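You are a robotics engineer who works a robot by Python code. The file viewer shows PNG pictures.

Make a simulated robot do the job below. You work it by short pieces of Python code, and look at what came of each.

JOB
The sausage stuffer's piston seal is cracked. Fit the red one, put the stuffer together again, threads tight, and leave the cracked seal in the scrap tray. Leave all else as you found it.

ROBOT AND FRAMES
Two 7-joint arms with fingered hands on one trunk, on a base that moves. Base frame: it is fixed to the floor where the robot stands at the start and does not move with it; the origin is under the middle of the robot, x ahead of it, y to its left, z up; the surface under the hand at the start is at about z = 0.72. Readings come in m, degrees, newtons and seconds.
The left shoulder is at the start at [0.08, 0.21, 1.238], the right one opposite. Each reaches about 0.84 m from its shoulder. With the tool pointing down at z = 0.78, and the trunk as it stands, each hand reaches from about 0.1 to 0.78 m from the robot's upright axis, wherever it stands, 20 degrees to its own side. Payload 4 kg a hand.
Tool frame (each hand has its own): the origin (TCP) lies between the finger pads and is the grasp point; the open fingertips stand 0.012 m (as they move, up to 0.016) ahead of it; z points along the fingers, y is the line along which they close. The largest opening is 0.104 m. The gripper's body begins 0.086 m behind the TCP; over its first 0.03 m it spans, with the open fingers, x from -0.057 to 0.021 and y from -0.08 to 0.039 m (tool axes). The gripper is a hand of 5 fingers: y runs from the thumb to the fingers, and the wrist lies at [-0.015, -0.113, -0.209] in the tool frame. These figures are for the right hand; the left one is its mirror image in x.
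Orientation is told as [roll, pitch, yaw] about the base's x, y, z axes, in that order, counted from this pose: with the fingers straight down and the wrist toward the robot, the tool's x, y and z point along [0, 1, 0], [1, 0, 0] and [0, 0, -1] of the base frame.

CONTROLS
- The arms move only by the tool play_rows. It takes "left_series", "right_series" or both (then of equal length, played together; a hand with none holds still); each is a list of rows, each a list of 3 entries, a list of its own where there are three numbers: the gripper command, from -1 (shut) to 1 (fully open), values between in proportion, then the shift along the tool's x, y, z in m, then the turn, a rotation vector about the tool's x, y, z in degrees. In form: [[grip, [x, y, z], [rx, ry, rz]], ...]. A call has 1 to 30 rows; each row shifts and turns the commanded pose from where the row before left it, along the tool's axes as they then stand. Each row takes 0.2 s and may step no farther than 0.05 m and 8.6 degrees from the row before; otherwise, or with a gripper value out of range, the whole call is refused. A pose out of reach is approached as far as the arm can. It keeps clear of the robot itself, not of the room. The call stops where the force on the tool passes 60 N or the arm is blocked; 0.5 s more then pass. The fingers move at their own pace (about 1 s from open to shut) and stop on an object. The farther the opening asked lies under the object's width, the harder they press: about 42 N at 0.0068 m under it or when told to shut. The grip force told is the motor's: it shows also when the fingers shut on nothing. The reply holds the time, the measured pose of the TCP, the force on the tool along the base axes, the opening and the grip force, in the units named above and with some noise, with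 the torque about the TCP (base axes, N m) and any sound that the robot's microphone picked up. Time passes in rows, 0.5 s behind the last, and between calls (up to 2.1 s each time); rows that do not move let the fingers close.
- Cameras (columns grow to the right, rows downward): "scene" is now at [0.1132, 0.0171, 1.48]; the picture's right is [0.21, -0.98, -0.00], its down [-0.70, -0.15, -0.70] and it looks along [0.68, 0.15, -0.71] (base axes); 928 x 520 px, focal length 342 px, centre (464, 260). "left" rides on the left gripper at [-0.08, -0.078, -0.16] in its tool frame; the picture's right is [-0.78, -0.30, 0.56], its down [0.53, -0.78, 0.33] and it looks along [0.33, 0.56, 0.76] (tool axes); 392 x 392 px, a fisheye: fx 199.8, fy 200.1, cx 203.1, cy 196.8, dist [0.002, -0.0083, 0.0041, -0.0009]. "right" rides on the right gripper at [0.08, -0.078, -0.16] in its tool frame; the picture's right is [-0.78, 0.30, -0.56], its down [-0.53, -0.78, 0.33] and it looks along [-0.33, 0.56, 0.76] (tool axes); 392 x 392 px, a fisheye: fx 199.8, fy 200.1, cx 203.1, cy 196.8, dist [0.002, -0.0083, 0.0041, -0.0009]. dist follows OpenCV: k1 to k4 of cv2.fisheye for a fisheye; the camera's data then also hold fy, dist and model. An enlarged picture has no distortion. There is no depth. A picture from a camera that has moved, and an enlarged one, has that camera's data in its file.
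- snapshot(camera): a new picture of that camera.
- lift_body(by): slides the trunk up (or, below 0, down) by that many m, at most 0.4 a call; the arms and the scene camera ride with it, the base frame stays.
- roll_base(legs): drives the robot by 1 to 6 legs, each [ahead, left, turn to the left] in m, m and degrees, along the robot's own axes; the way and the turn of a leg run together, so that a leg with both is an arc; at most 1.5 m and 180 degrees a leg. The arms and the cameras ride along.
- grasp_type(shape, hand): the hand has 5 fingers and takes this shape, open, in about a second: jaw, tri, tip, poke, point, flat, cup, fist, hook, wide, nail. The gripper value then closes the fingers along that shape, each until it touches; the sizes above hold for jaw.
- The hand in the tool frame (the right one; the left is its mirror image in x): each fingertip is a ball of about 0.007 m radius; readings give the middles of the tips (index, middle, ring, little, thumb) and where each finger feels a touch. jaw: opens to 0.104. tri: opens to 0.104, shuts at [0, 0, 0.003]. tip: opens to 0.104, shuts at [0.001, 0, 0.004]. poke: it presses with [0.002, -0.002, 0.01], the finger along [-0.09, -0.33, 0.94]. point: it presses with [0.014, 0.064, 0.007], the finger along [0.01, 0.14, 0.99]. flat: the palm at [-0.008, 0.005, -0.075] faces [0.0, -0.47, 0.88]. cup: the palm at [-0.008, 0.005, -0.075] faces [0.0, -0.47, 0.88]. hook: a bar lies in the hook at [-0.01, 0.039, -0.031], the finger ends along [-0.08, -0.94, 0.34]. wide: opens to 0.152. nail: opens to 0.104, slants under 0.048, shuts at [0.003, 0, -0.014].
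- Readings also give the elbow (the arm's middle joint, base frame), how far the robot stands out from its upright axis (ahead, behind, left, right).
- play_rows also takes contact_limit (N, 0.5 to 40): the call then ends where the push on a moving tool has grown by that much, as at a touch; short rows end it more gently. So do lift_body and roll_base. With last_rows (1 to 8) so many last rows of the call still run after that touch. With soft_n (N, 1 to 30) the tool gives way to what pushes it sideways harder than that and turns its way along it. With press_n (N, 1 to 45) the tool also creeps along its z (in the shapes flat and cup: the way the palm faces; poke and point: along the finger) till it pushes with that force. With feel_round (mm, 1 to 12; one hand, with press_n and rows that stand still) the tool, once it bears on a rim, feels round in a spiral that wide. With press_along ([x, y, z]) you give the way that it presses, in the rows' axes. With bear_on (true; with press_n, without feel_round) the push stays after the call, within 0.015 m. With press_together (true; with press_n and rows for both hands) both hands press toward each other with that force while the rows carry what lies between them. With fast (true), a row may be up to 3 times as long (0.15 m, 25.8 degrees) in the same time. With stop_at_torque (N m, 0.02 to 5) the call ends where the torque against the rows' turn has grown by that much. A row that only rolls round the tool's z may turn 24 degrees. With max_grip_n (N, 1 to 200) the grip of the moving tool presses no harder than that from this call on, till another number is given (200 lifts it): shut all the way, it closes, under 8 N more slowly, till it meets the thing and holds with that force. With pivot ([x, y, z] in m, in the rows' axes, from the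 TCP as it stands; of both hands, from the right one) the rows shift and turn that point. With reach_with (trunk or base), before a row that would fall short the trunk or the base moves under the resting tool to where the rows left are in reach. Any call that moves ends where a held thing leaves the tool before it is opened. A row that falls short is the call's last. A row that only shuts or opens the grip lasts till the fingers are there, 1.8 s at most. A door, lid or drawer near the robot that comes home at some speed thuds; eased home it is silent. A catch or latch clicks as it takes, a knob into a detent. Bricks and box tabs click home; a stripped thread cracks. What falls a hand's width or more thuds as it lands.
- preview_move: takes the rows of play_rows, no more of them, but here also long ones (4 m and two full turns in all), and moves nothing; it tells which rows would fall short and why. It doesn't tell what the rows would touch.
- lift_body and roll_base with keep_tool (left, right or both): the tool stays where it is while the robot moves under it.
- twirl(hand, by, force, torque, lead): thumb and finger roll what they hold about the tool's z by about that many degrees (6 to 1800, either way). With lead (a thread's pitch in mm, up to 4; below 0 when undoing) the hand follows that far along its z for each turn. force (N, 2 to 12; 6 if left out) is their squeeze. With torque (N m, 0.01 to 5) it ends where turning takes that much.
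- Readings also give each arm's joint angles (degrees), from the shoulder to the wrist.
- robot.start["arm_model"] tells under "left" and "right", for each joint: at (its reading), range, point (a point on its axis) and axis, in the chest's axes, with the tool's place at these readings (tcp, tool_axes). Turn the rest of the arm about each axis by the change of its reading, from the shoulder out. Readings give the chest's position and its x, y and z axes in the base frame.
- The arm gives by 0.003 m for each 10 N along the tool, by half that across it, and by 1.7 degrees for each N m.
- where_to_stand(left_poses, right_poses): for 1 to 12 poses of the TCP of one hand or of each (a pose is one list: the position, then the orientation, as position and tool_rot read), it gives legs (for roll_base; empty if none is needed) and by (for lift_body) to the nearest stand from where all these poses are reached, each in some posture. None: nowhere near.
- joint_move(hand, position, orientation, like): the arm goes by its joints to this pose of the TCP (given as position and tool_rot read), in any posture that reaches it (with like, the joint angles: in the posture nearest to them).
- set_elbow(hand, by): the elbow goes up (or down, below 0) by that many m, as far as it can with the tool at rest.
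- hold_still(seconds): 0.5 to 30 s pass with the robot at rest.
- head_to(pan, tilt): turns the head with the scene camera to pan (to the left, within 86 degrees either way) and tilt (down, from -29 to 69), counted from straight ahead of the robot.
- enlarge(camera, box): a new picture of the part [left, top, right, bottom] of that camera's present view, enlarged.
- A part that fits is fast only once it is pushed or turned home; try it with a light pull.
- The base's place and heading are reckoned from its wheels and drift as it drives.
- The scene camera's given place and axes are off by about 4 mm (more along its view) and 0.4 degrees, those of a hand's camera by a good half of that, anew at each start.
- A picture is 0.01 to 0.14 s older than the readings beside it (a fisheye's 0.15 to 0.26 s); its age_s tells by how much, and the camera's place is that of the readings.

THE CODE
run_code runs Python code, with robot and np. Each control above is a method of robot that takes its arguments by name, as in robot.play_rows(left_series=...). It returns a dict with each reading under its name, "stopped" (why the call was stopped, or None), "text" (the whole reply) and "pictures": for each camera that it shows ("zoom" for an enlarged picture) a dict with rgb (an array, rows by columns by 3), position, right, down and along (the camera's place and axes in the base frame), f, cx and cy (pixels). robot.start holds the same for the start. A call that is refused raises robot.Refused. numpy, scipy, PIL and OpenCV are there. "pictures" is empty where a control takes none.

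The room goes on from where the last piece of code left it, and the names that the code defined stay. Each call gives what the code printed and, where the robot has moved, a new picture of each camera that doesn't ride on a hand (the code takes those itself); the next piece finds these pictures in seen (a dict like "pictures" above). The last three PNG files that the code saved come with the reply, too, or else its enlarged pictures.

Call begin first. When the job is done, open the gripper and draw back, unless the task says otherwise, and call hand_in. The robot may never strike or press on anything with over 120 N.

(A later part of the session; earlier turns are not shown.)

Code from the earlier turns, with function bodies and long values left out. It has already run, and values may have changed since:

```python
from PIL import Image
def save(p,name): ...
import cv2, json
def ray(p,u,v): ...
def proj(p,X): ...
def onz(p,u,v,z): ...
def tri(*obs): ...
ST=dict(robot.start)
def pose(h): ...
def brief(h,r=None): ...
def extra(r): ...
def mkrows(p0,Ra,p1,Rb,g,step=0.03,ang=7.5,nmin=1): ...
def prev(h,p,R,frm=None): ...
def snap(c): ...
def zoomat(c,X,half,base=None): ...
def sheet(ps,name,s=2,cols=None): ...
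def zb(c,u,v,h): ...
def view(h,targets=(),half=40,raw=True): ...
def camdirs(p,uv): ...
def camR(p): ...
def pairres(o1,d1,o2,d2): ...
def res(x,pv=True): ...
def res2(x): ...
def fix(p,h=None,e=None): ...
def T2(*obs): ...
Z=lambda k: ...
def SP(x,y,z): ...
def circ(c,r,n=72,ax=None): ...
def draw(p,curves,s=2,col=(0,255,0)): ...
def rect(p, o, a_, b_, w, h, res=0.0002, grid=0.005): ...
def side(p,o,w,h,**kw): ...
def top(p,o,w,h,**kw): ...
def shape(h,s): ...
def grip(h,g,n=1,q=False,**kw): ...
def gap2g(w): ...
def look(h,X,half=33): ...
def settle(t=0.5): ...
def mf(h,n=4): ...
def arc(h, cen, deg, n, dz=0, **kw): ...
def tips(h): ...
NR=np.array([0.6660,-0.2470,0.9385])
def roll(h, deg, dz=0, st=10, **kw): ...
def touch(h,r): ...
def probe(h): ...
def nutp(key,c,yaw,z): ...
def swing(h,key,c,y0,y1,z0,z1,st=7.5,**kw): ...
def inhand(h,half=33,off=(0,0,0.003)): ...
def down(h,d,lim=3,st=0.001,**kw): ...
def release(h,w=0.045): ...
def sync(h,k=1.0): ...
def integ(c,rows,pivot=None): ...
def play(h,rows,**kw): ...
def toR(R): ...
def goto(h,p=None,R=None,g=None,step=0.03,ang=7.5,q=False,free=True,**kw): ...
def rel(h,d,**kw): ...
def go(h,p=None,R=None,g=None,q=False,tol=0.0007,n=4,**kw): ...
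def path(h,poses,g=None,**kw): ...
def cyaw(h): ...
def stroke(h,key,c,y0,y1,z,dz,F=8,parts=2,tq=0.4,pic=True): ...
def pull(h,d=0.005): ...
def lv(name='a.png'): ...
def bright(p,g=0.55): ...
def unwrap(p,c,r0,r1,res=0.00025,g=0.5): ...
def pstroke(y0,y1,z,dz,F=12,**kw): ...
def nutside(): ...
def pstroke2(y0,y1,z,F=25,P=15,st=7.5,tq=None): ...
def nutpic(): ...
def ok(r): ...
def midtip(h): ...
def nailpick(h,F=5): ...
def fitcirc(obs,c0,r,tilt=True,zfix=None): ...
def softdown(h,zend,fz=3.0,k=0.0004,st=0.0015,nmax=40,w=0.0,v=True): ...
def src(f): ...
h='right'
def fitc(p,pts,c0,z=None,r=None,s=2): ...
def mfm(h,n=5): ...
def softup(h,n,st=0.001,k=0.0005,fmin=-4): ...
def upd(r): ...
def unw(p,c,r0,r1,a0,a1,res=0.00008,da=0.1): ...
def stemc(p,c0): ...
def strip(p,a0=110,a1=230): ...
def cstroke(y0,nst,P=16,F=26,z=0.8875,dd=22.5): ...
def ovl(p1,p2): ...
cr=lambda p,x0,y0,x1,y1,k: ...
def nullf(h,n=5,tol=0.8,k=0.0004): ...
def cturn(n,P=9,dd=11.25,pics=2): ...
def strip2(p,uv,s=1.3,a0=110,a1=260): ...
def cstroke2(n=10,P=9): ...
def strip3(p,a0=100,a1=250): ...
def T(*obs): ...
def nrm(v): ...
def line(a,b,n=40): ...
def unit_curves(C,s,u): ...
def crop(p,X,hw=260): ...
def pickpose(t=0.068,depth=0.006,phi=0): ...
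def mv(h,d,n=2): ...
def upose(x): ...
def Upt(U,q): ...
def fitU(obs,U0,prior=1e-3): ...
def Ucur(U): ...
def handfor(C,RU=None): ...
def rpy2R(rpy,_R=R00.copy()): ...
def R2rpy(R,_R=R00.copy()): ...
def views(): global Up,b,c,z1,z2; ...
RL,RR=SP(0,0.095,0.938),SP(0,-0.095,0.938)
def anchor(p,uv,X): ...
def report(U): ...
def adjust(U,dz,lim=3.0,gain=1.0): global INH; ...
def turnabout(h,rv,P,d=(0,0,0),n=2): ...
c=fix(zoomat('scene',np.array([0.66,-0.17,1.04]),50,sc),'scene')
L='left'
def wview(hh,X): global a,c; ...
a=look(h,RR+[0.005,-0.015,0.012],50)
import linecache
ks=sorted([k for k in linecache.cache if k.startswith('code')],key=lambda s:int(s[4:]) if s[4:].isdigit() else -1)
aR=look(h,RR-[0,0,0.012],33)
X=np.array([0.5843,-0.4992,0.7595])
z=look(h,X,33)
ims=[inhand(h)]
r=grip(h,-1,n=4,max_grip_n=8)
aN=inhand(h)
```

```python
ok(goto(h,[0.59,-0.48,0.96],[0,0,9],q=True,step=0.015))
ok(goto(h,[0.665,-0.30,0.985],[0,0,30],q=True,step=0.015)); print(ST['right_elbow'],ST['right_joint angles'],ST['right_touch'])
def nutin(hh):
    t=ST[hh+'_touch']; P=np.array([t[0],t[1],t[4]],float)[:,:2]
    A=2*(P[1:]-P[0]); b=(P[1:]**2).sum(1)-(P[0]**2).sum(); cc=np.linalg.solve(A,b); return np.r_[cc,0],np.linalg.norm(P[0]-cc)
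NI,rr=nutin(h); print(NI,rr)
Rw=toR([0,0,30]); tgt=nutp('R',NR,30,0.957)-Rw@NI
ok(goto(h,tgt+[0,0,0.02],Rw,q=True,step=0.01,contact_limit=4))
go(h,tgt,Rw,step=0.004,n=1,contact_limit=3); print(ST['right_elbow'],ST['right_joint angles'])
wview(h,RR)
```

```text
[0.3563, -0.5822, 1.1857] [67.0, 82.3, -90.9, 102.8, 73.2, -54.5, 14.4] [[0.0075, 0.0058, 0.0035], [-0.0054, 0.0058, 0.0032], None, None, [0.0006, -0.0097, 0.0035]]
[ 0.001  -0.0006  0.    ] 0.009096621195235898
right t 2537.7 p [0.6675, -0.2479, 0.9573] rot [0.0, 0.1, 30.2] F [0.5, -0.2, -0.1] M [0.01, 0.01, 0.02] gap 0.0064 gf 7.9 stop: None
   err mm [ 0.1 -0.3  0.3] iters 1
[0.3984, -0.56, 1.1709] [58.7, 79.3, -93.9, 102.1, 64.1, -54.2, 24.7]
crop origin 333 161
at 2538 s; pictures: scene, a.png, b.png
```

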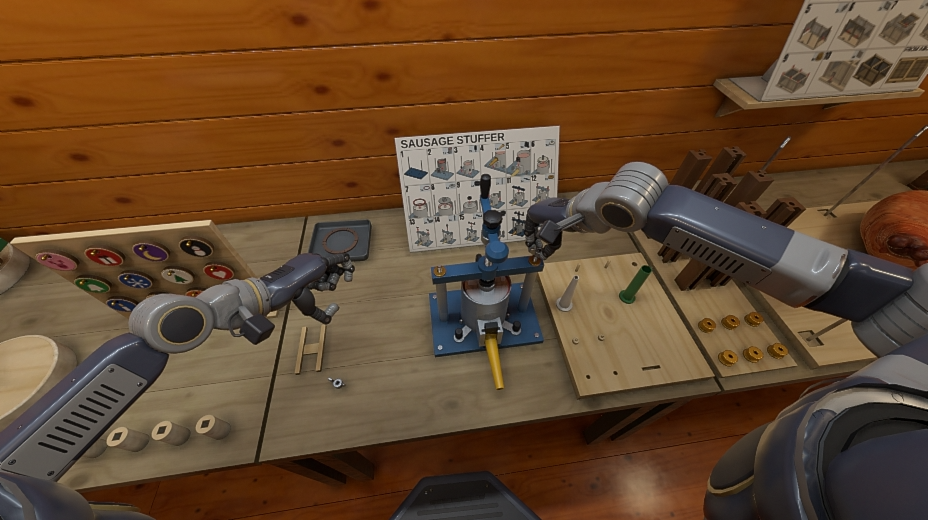

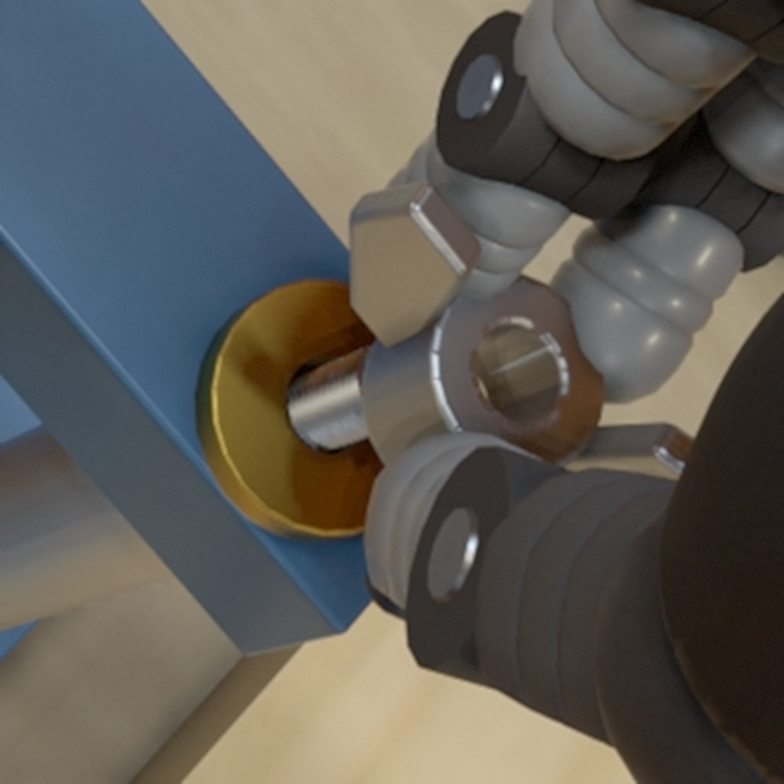

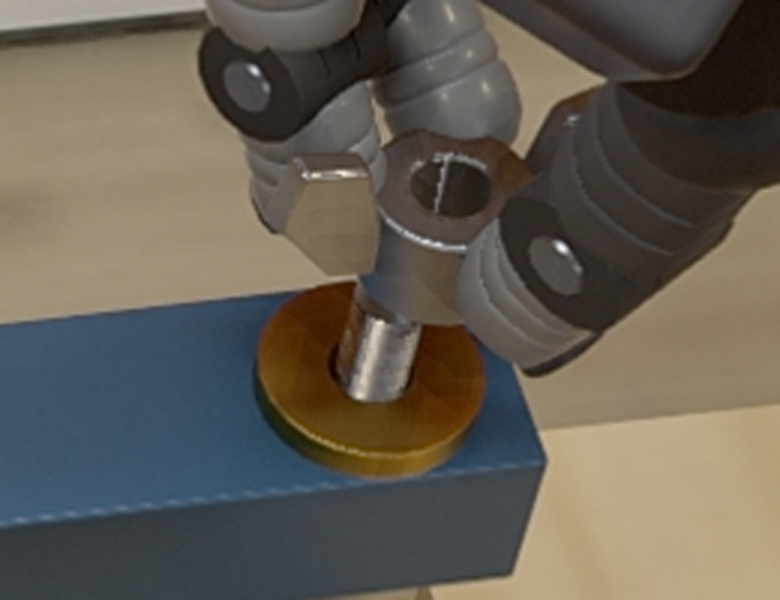

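```python
def offs(hn,hr,sn,sr,org,zt):
    for zz in (zt-0.002,zt-0.001,zt,zt+0.001,zt+0.002):
        print('%.4f'%zz,'hand',np.round((onz(a,hn[0]/2,hn[1]/2,zz)-onz(a,hr[0]/2,hr[1]/2,0.9255))*1000,1),'scene',np.round((onz(c,org[0]+sn[0]/3,org[1]+sn[1]/3,zz)-onz(c,org[0]+sr[0]/3,org[1]+sr[1]/3,0.9255))*1000,1))
    print(onz(a,hr[0]/2,hr[1]/2,0.9255))
offs((519,371),(328,404),(450,185),(375,372),(333,161),0.957)
```

```text
0.9550 hand [ 1.2 -3.8 29.5] scene [ 2.1 -3.3 29.5]
0.9560 hand [ 0.5 -3.6 30.5] scene [ 1.3 -3.1 30.5]
0.9570 hand [-0.1 -3.5 31.5] scene [ 0.4 -2.8 31.5]
0.9580 hand [-0.8 -3.3 32.5] scene [-0.4 -2.5 32.5]
0.9590 hand [-1.5 -3.1 33.5] scene [-1.3 -2.2 33.5]
[ 0.6658 -0.2466  0.9255]
at 2538 s; pictures: none, as the robot has not moved
```

```python
p,R=pose(h); print(p, proj(a,p))
nt=onz(a,519/2,371/2,0.9578); print(nt,R.T@(nt-p))
rb=onz(a,328/2,404/2,0.9255)
cur=[circ(nt,0.0087),circ(nt,0.0045),circ(nt-[0,0,0.0125],0.0087),circ(rb,0.004),circ(rb+[0,0,0.0125],0.004),circ(rb,0.0125)]
save(draw(bright(a,0.7),cur),'a.png')
b=look(L,RR,20); save(draw(bright(b,0.7),[]),'b.png')
```

```text
[ 0.6675 -0.2479  0.9573] [261.0386 169.2335]
[ 0.6651 -0.2499  0.9578] [-0.0005 -0.0031 -0.0005]
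at 2538 s; pictures: a.png, b.png
```

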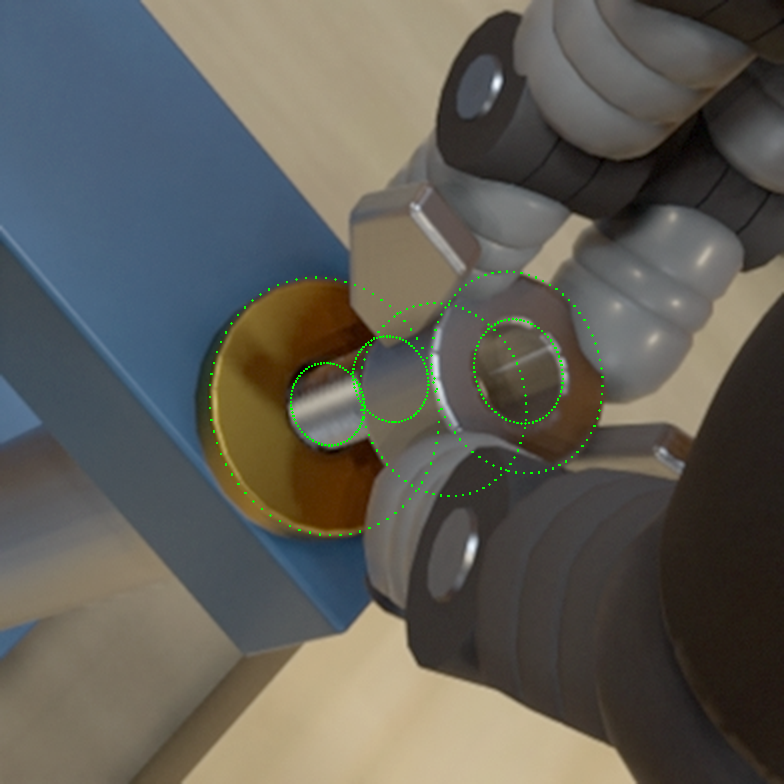

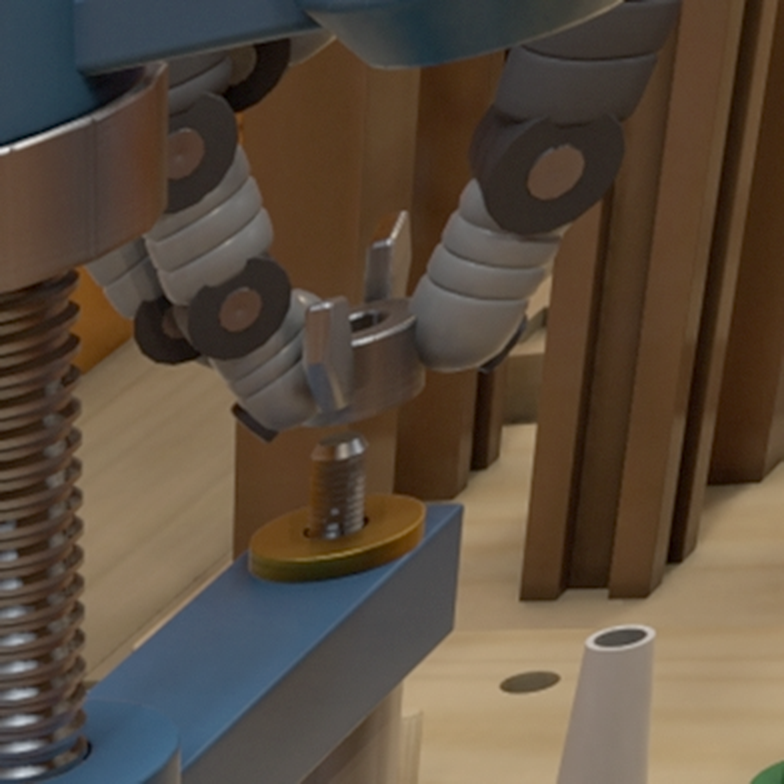

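```python
print(b['position'],b['right'])
Xn=tri((a,519/2,371/2),(b,364/2,320/2)); Xr=tri((a,328/2,404/2),(b,337/2,530/2)); print(Xn,Xr)
sync(h); mv(h,[0.0015,0.003,-0.002],2); settle(); brief(h)
def v3(hh,X,oh):
    global a,b,c
    wview(hh,X); b=look(oh,X+[0,0,0.004],14)
    im=np.hstack([draw(bright(a,0.7),[])['rgb'],draw(bright(b,0.7),[])['rgb']]); Image.fromarray(im).save('a.png')
v3(h,RR,L)
```

```text
[0.4295 0.1275 1.0899] [-0.4936 -0.8011 -0.3385]
(array([ 0.6662, -0.2505,  0.9553]), array([0.0006, 0.0006])) (array([ 0.6664, -0.2469,  0.9237]), array([0.0004, 0.0004]))
right t 2538.9 p [0.6676, -0.2443, 0.9548] rot [0.0, 0.1, 30.2] F [-0.5, 0.1, -0.9] M [0.0, 0.01, 0.0] gap 0.0064 gf 7.8 stop: None
crop origin 333 160
at 2539 s; pictures: scene, b.png, a.png
```

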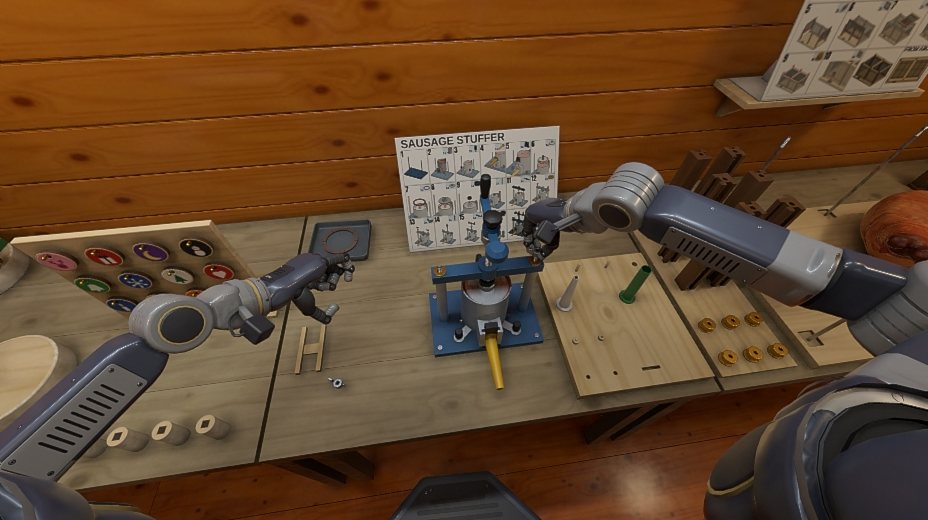

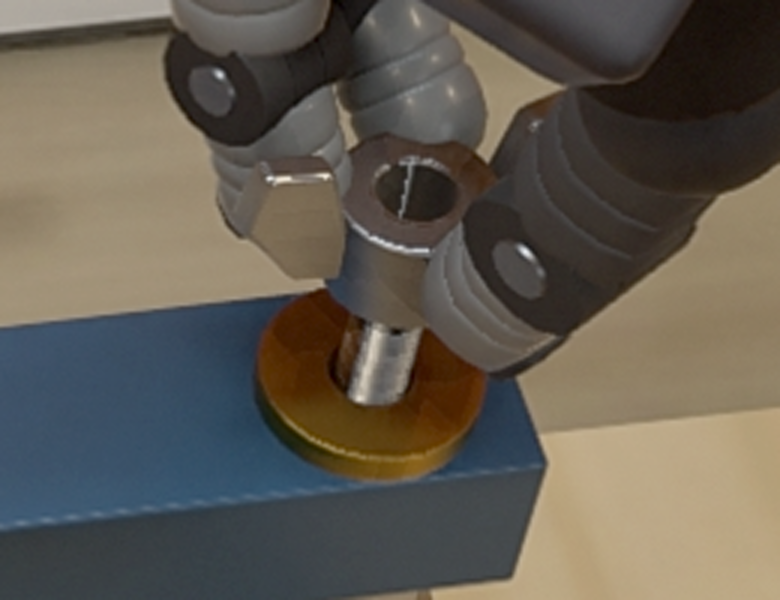

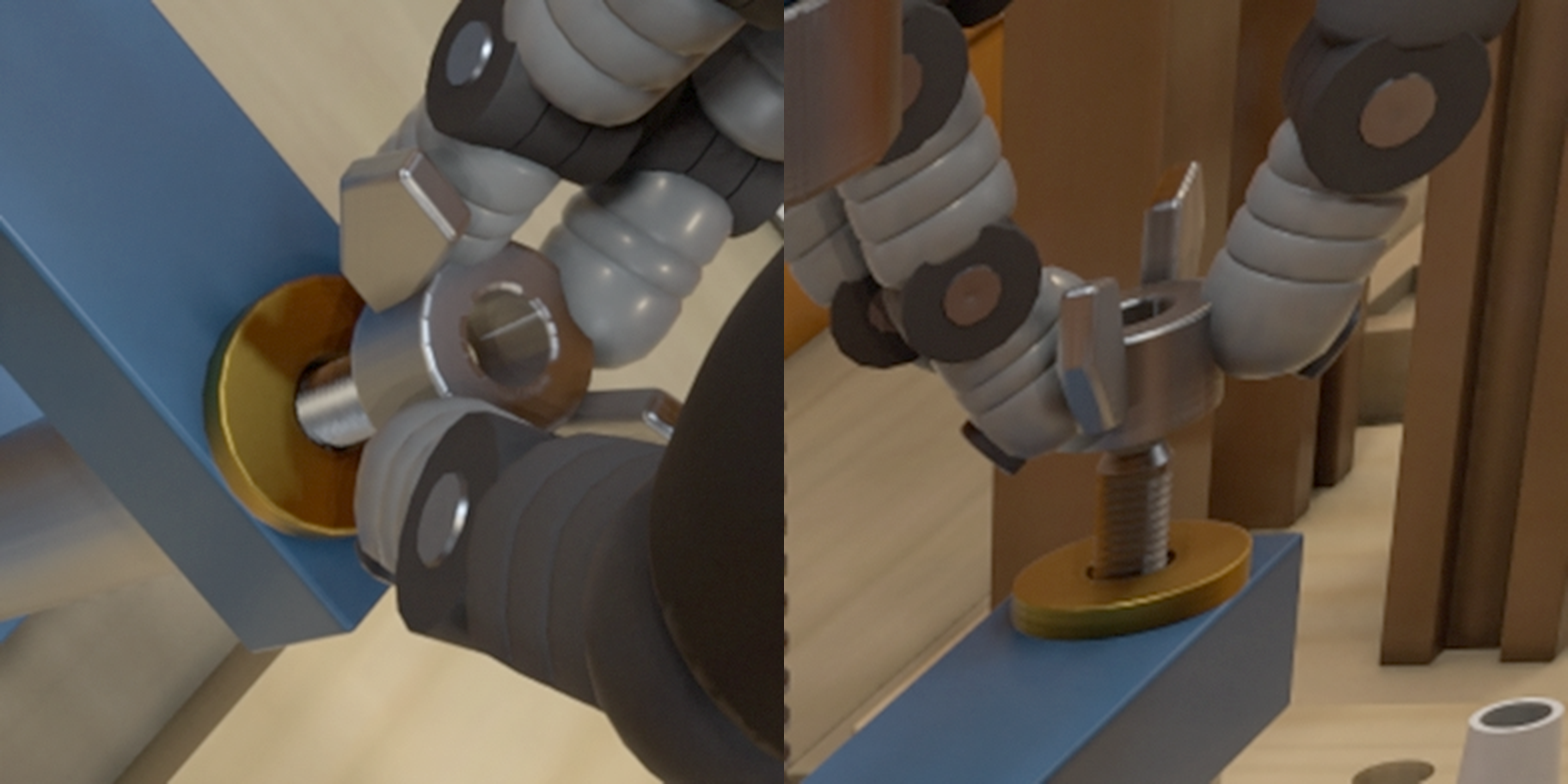

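```python
Xr=onz(b,(1132-784)/2,565/2,0.9255)
s1=side(bright(b,0.7),Xr+[0,0,0.02],0.05,0.05,res=0.05/784)
Xs=onz(c,333+376/3,160+374/3,0.9255)
s2=side(bright(c,0.7),Xs+[0,0,0.02],0.05,0.05,res=0.05/784)
sheet([s1,s2],'a.png',1); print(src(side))
```

```text
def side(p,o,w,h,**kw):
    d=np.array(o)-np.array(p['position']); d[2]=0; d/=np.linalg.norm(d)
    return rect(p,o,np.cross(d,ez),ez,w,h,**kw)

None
at 2539 s; pictures: a.png
```

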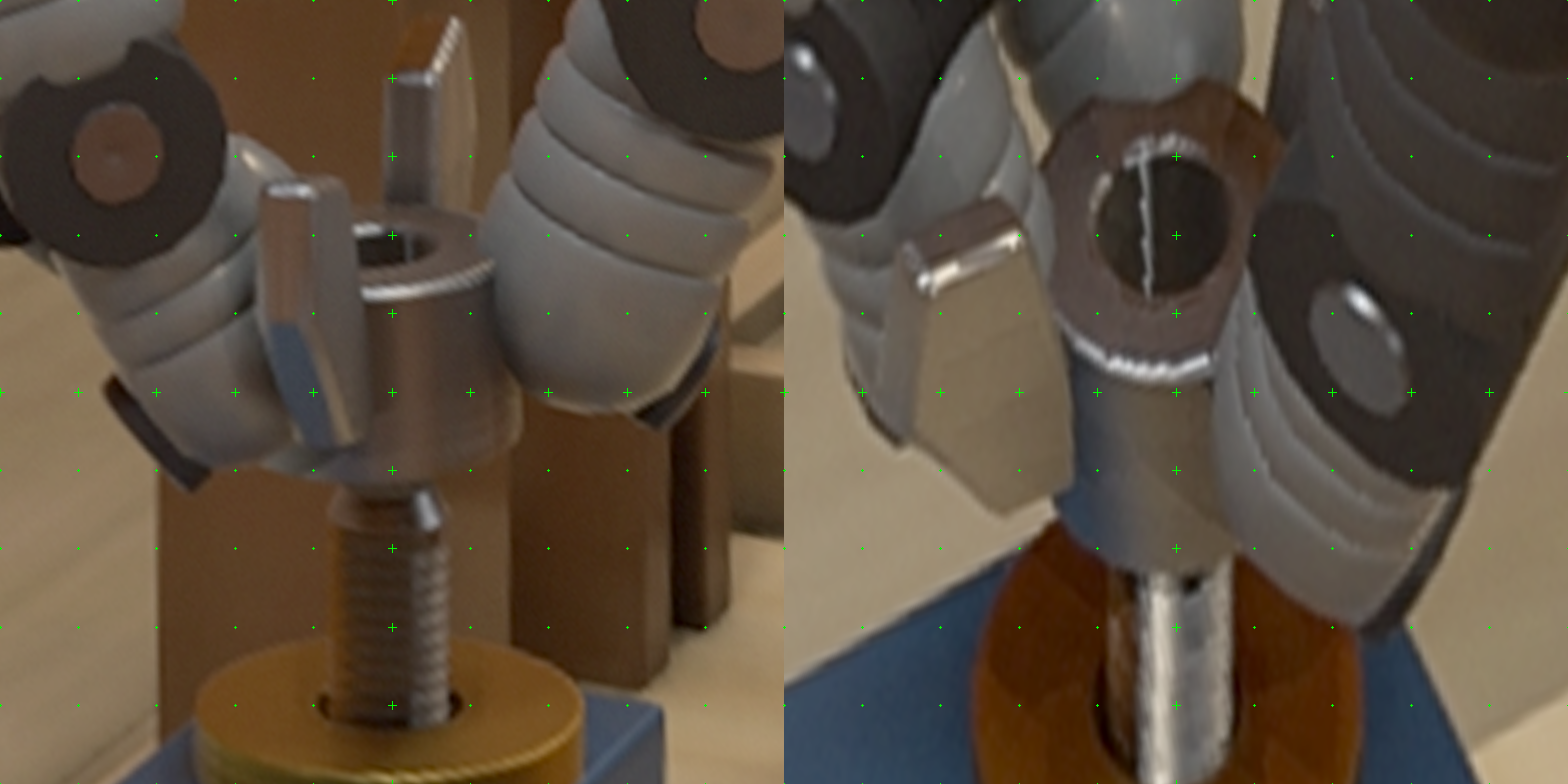

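```python
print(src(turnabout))
p,R=pose(h); Pb=np.array([0.6660,-0.2470,p[2]-0.012])
sync(h); turnabout(h,[0,-5.5,0],Pb,[0,0,0]); settle(); brief(h)
def sv(hh,X,oh,half=14):
    global a,b,c
    a=look(hh,X+[0,0,0.004],33); sc=fix(snap('scene'),'scene'); c=fix(zoomat('scene',X,43,sc),'scene'); b=look(oh,X+[0,0,0.004],half)
    sheet([side(bright(b,0.7),X+[0,0,0.005],0.06,0.06,res=0.06/600),side(bright(c,0.7),X+[0,0,0.005],0.06,0.06,res=0.06/600),dict(rgb=cv2.resize(bright(a,0.7)['rgb'],(600,600),interpolation=cv2.INTER_CUBIC))],'a.png',1)
sv(h,RR,L)
```

```text
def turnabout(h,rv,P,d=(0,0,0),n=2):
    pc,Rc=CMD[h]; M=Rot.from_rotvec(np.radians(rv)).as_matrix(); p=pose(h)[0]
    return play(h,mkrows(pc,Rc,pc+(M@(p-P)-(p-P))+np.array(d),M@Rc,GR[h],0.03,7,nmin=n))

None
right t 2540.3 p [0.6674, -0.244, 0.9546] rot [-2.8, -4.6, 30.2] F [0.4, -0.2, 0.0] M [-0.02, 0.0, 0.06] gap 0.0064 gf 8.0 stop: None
at 2540 s; pictures: scene, a.png
```

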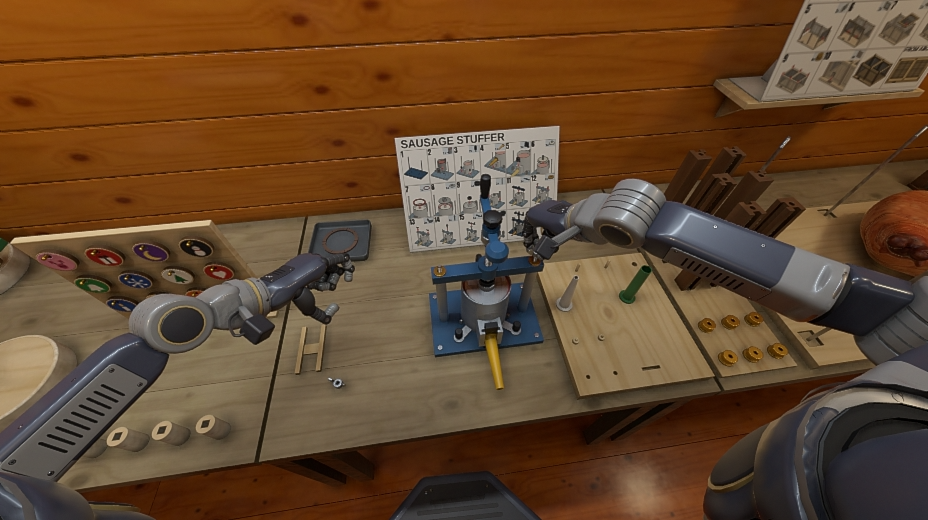

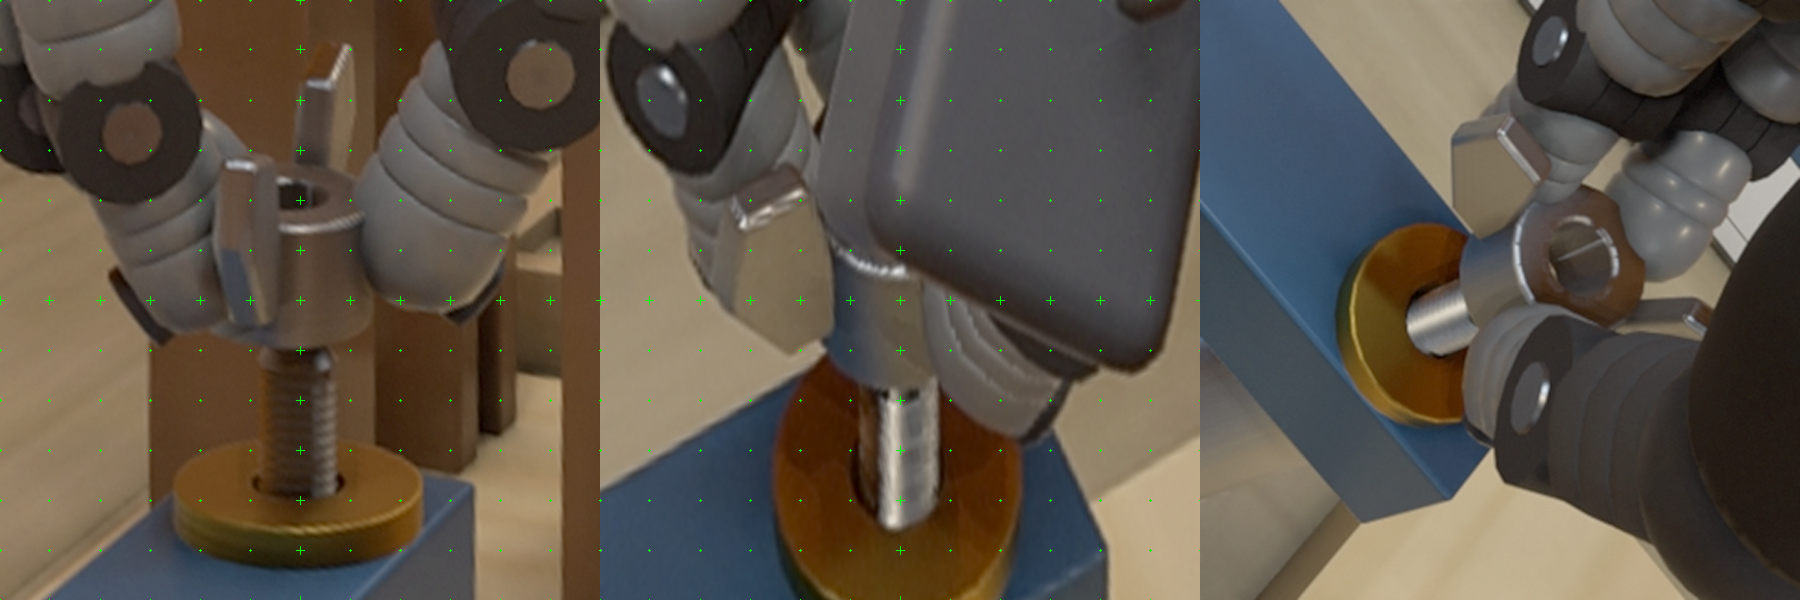

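```python
mv(h,[-0.0005,-0.0006,-0.001],1)
def lower(hh,zend,fz=1.5,nmax=26,st=0.001):
    for i in range(nmax):
        f=mf(hh,3); print(np.round(pose(hh)[0],4),np.round(f,1),ST[hh+'_finger_gap'])
        if pose(hh)[0][2]<zend or (f[2]>fz and (np.linalg.norm(f[:2])<0.8 or f[2]>2.2*fz)): break
        lat=np.clip(0.0005*np.where(abs(f[:2])>0.35,f[:2],0),-0.0008,0.0008)
        mv(hh,np.r_[lat,-st if f[2]<0.8*fz else 0],1)
lower(h,0.9405); settle(); sv(h,RR,L)
```

```text
[ 0.6663 -0.2456  0.9548] [-0.1 -0.2 -0.3] 0.0065
[ 0.666  -0.2466  0.9531] [-0.1  0.2 -0.3] 0.0065
[ 0.6656 -0.2467  0.952 ] [ 0.3 -0.  -0.1] 0.0065
[ 0.6657 -0.2465  0.9515] [-0.1 -0.5  2.7] 0.0067
at 2546 s; pictures: scene, a.png
```

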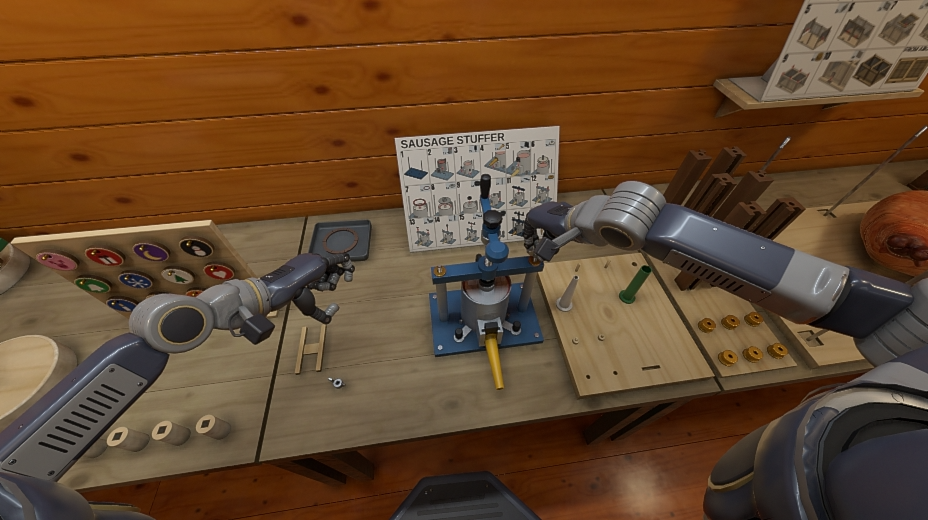

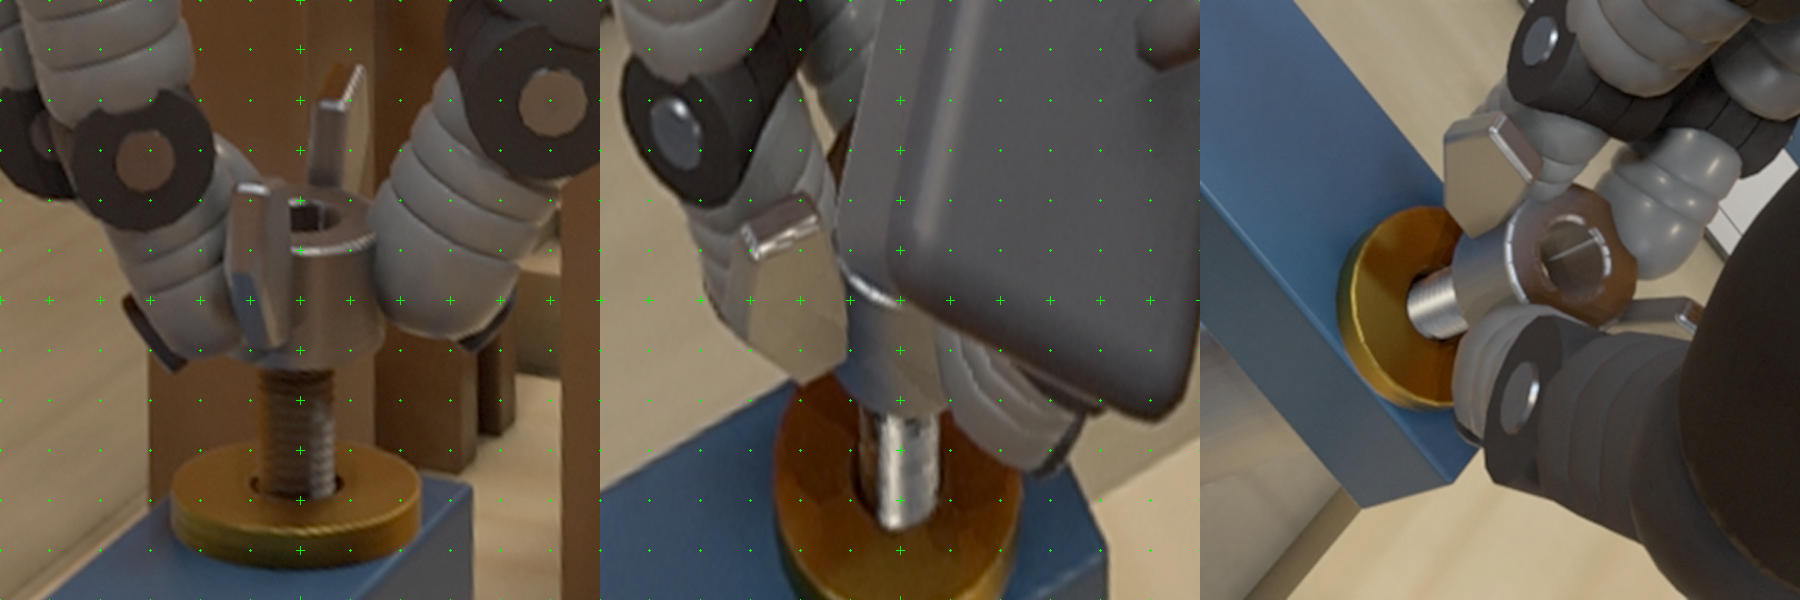

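```python
for i in range(3):
    mv(h,[0,0.0006,0],1); f=mf(h,3); print(np.round(pose(h)[0],4),np.round(f,1))
    if f[2]<0.8: break
settle(); sv(h,RR,L)
```

```text
[ 0.6663 -0.2454  0.9515] [-0.4  0.2  1.3]
[ 0.6667 -0.2454  0.951 ] [-0.6  0.8  0. ]
at 2549 s; pictures: scene, a.png
```

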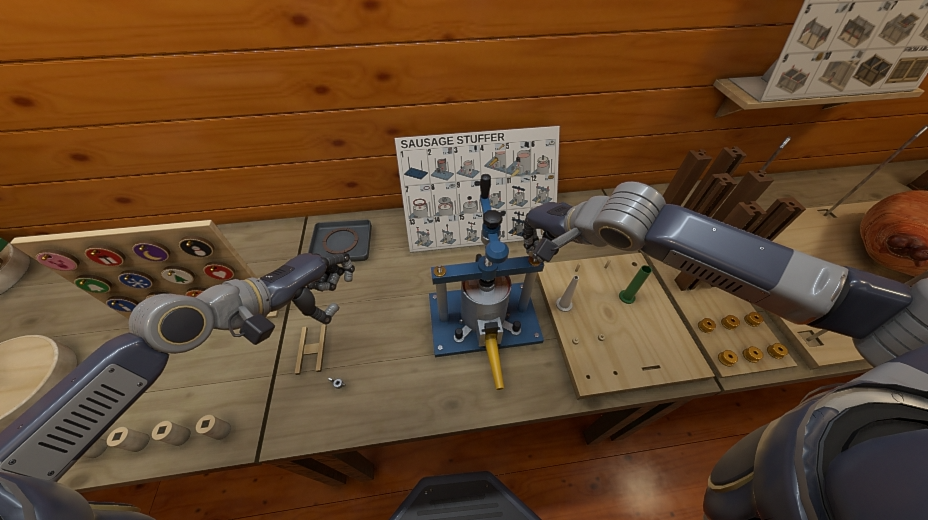

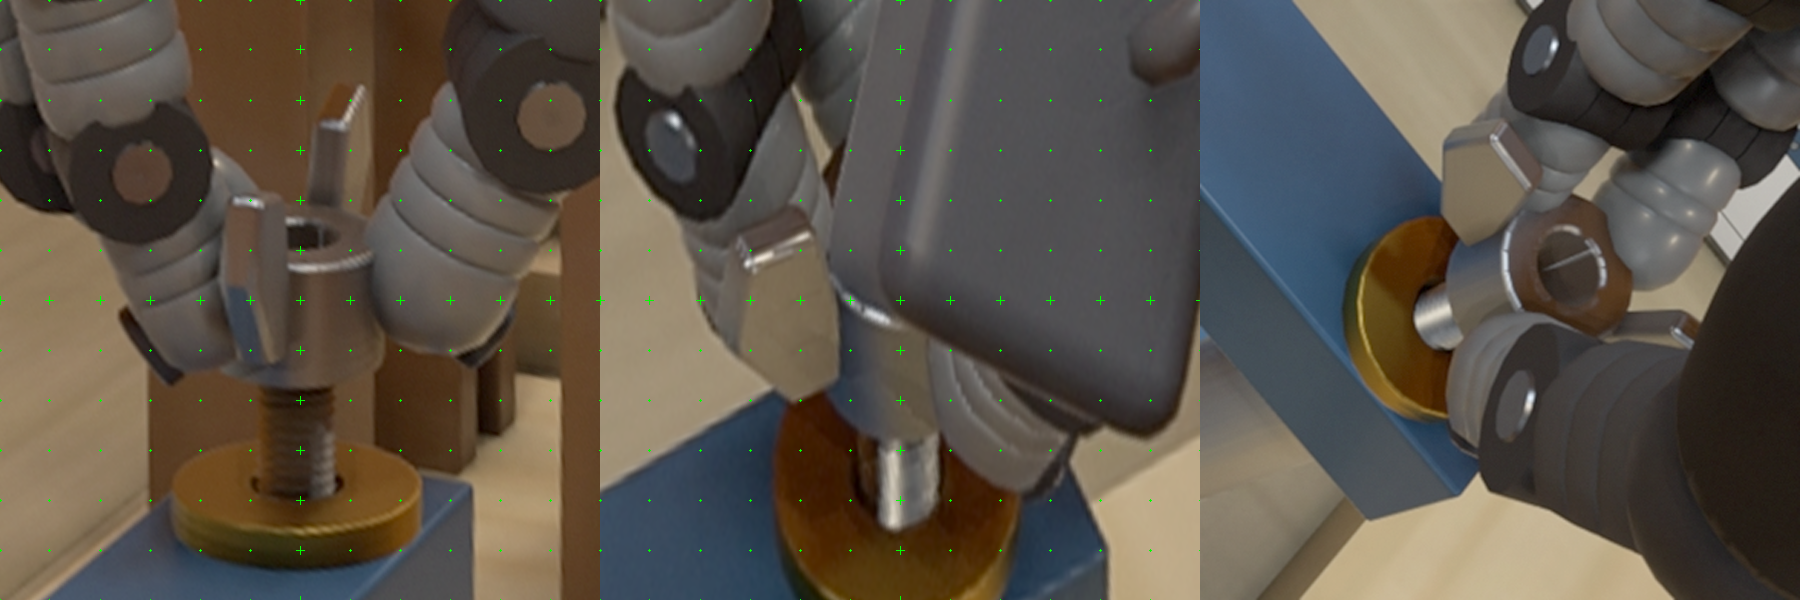

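```python
lower(h,0.9405); settle(); sv(h,RR,L)
```

```text
[ 0.6668 -0.2454  0.951 ] [-0.7  0.6 -0.4] 0.0062
[ 0.6667 -0.2444  0.9494] [-0.1  0.  -0.2] 0.0062
[ 0.6669 -0.2452  0.9492] [ 0.1 -0.4  0. ] 0.0062
[ 0.6663 -0.2454  0.9465] [-0.2  0.1 -0.3] 0.0062
[ 0.6673 -0.2458  0.9472] [-0.5  0.7 -0.1] 0.0062
[ 0.6674 -0.2452  0.9458] [ 0.   0.4 -0.1] 0.0062
[ 0.6665 -0.2455  0.9457] [-0.1  0.1 -0.3] 0.0062
[ 0.666  -0.2449  0.9443] [-0.  -0.4 -0.6] 0.0059
[ 0.666  -0.2451  0.9441] [-0.1  0.8  0.8] 0.006
[ 0.666  -0.245   0.9437] [-0.2  0.6  2.9] 0.0062
at 2561 s; pictures: scene, a.png
```

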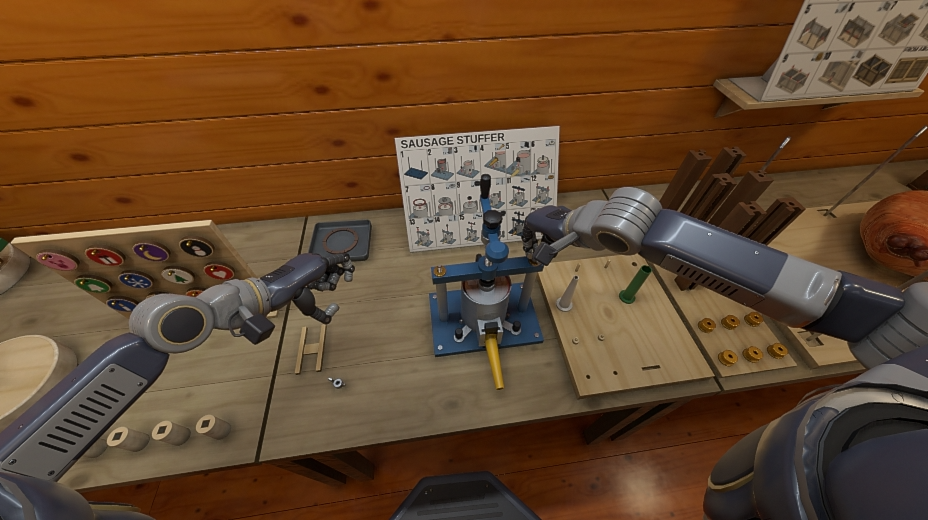

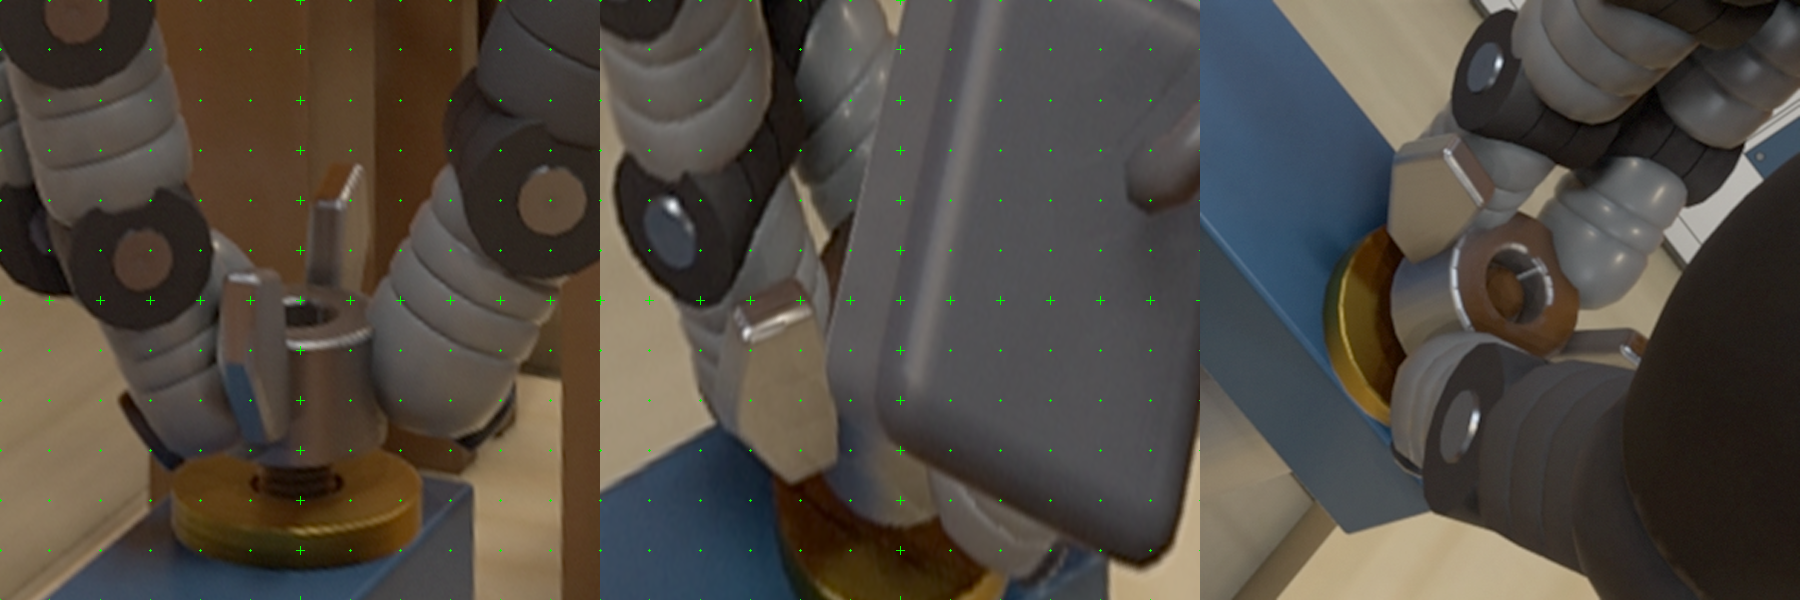

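```python
p,R=pose(h); cen=p+R@np.array([-0.0005,-0.0025,0]); print(cen)
sync(h); mv(h,[0,0,-0.0005],1)
for i in range(2):
    r=arc(h,cen,-17,4,dz=-0.0001,stop_at_torque=0.15); print(r['stopped'],mfm(h,3),ST['right_tool_rot'],pose(h)[0])
release(h,0.058); settle(); sv(h,RR,L); print(ST['right_joint angles'])
```

```text
[ 0.6641 -0.2467  0.9436]
None (array([-1.83,  1.33,  1.57]), array([0.003, 0.027, 0.037])) [-2.9, -4.6, 13.3] [ 0.667  -0.2446  0.9431]
None (array([-2.4 ,  0.97,  3.23]), array([0.01 , 0.027, 0.04 ])) [-2.6, -4.8, -4.0] [ 0.6668 -0.2453  0.9425]
[49.6, 68.9, -93.6, 107.9, 28.9, -80.2, 70.0]
at 2575 s; pictures: scene, a.png
```

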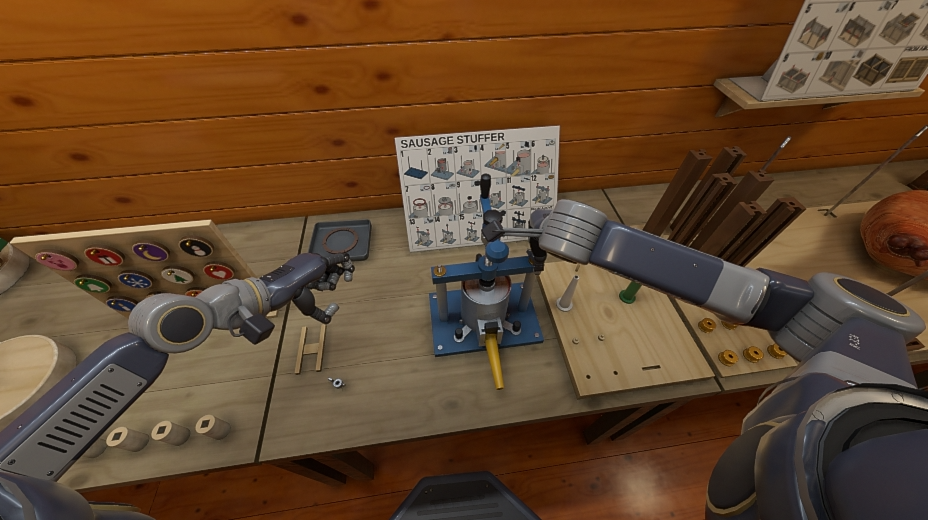

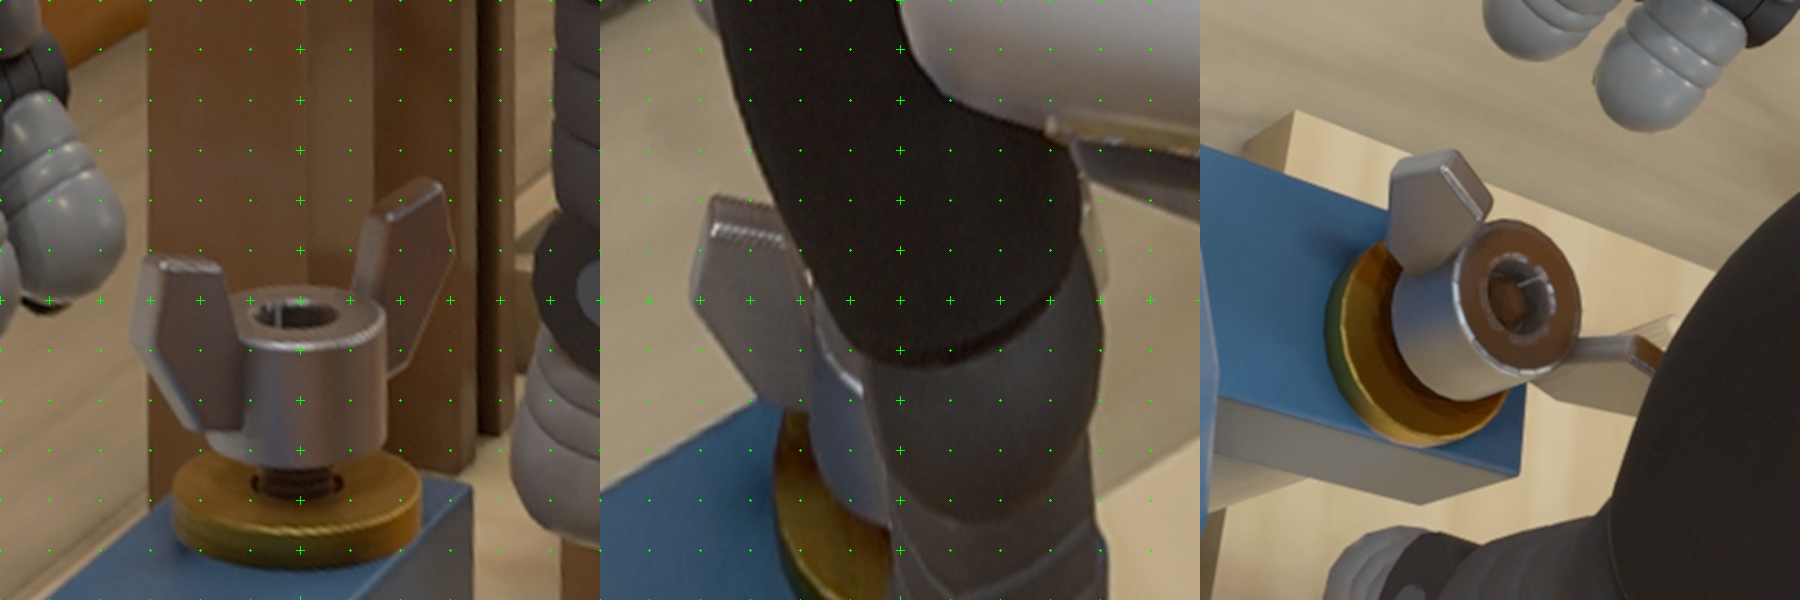

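```python
zt=0.9432
go(h,nutp('R',NR,-4,zt),[0,0,-4],q=True,n=1,tol=0.001,ang=3,contact_limit=4)
ims=[]
Xn=np.array([NR[0],NR[1],0.9438])
settle(); ims.append(top(look(h,Xn,33),Xn,0.05,0.05,res=0.0001)); brief(h)
for y0,y1 in ((-4,32),(32,68),(68,104),(104,140),(140,174)):
    r=swing(h,'R',NR,y0,y1,zt,zt,contact_limit=4); settle(); brief(h,r); print(ST['right_joint angles'],ST['right_elbow'])
    if r['stopped'] or 'out of reach' in r['text']: extra(r); break
    ims.append(draw(top(look(h,Xn,33),Xn,0.05,0.05,res=0.0001),[]) if False else top(look(h,Xn,33),Xn,0.05,0.05,res=0.0001))
sheet(ims,'a.png',1,3)
```

```text
right t 2577.9 p [0.6668, -0.2468, 0.9429] rot [-0.2, -0.3, -4.0] F [-0.1, 0.2, -0.4] M [0.0, -0.02, 0.05] gap 0.0579 gf 0.1 stop: None
right t 2579.4 p [0.667, -0.2466, 0.9427] rot [0.2, 0.2, 32.3] F [0.8, 0.6, 0.0] M [-0.01, -0.01, -0.02] gap 0.0579 gf 0.0 stop: None
[59.1, 73.7, -92.5, 100.7, 62.3, -55.3, 19.3] [0.3895, -0.5547, 1.1432]
right t 2581.4 p [0.6682, -0.2458, 0.9424] rot [0.1, -0.2, 68.4] F [0.4, -0.3, 0.0] M [-0.01, 0.0, 0.01] gap 0.0579 gf 0.1 stop: None
[56.1, 73.1, -86.8, 85.6, 95.3, -61.4, -38.9] [0.3988, -0.5476, 1.1383]
right t 2583.4 p [0.6685, -0.2469, 0.9428] rot [0.3, -0.1, 104.1] F [0.5, 0.6, 0.2] M [0.02, 0.03, 0.01] gap 0.0579 gf 0.0 stop: None
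[43.7, 74.8, -82.0, 65.5, 109.4, -83.2, -79.2] [0.4501, -0.5038, 1.1416]
right t 2585.4 p [0.6675, -0.2465, 0.9429] rot [0.0, -0.3, 140.2] F [-0.7, 0.3, 0.4] M [0.02, 0.0, 0.02] gap 0.0579 gf 0.0 stop: None
[28.9, 78.6, -83.2, 46.7, 110.8, -103.2, -113.5] [0.4953, -0.4469, 1.1647]
right t 2587.6 p [0.6678, -0.2438, 0.9423] rot [0.0, -0.3, 174.2] F [0.3, -0.8, -0.7] M [0.04, -0.01, 0.01] gap 0.0579 gf 0.0 stop: None
[17.2, 81.0, -87.4, 37.0, 103.2, -115.5, -144.4] [0.5211, -0.3883, 1.1793]
at 2588 s; pictures: scene, a.png
```

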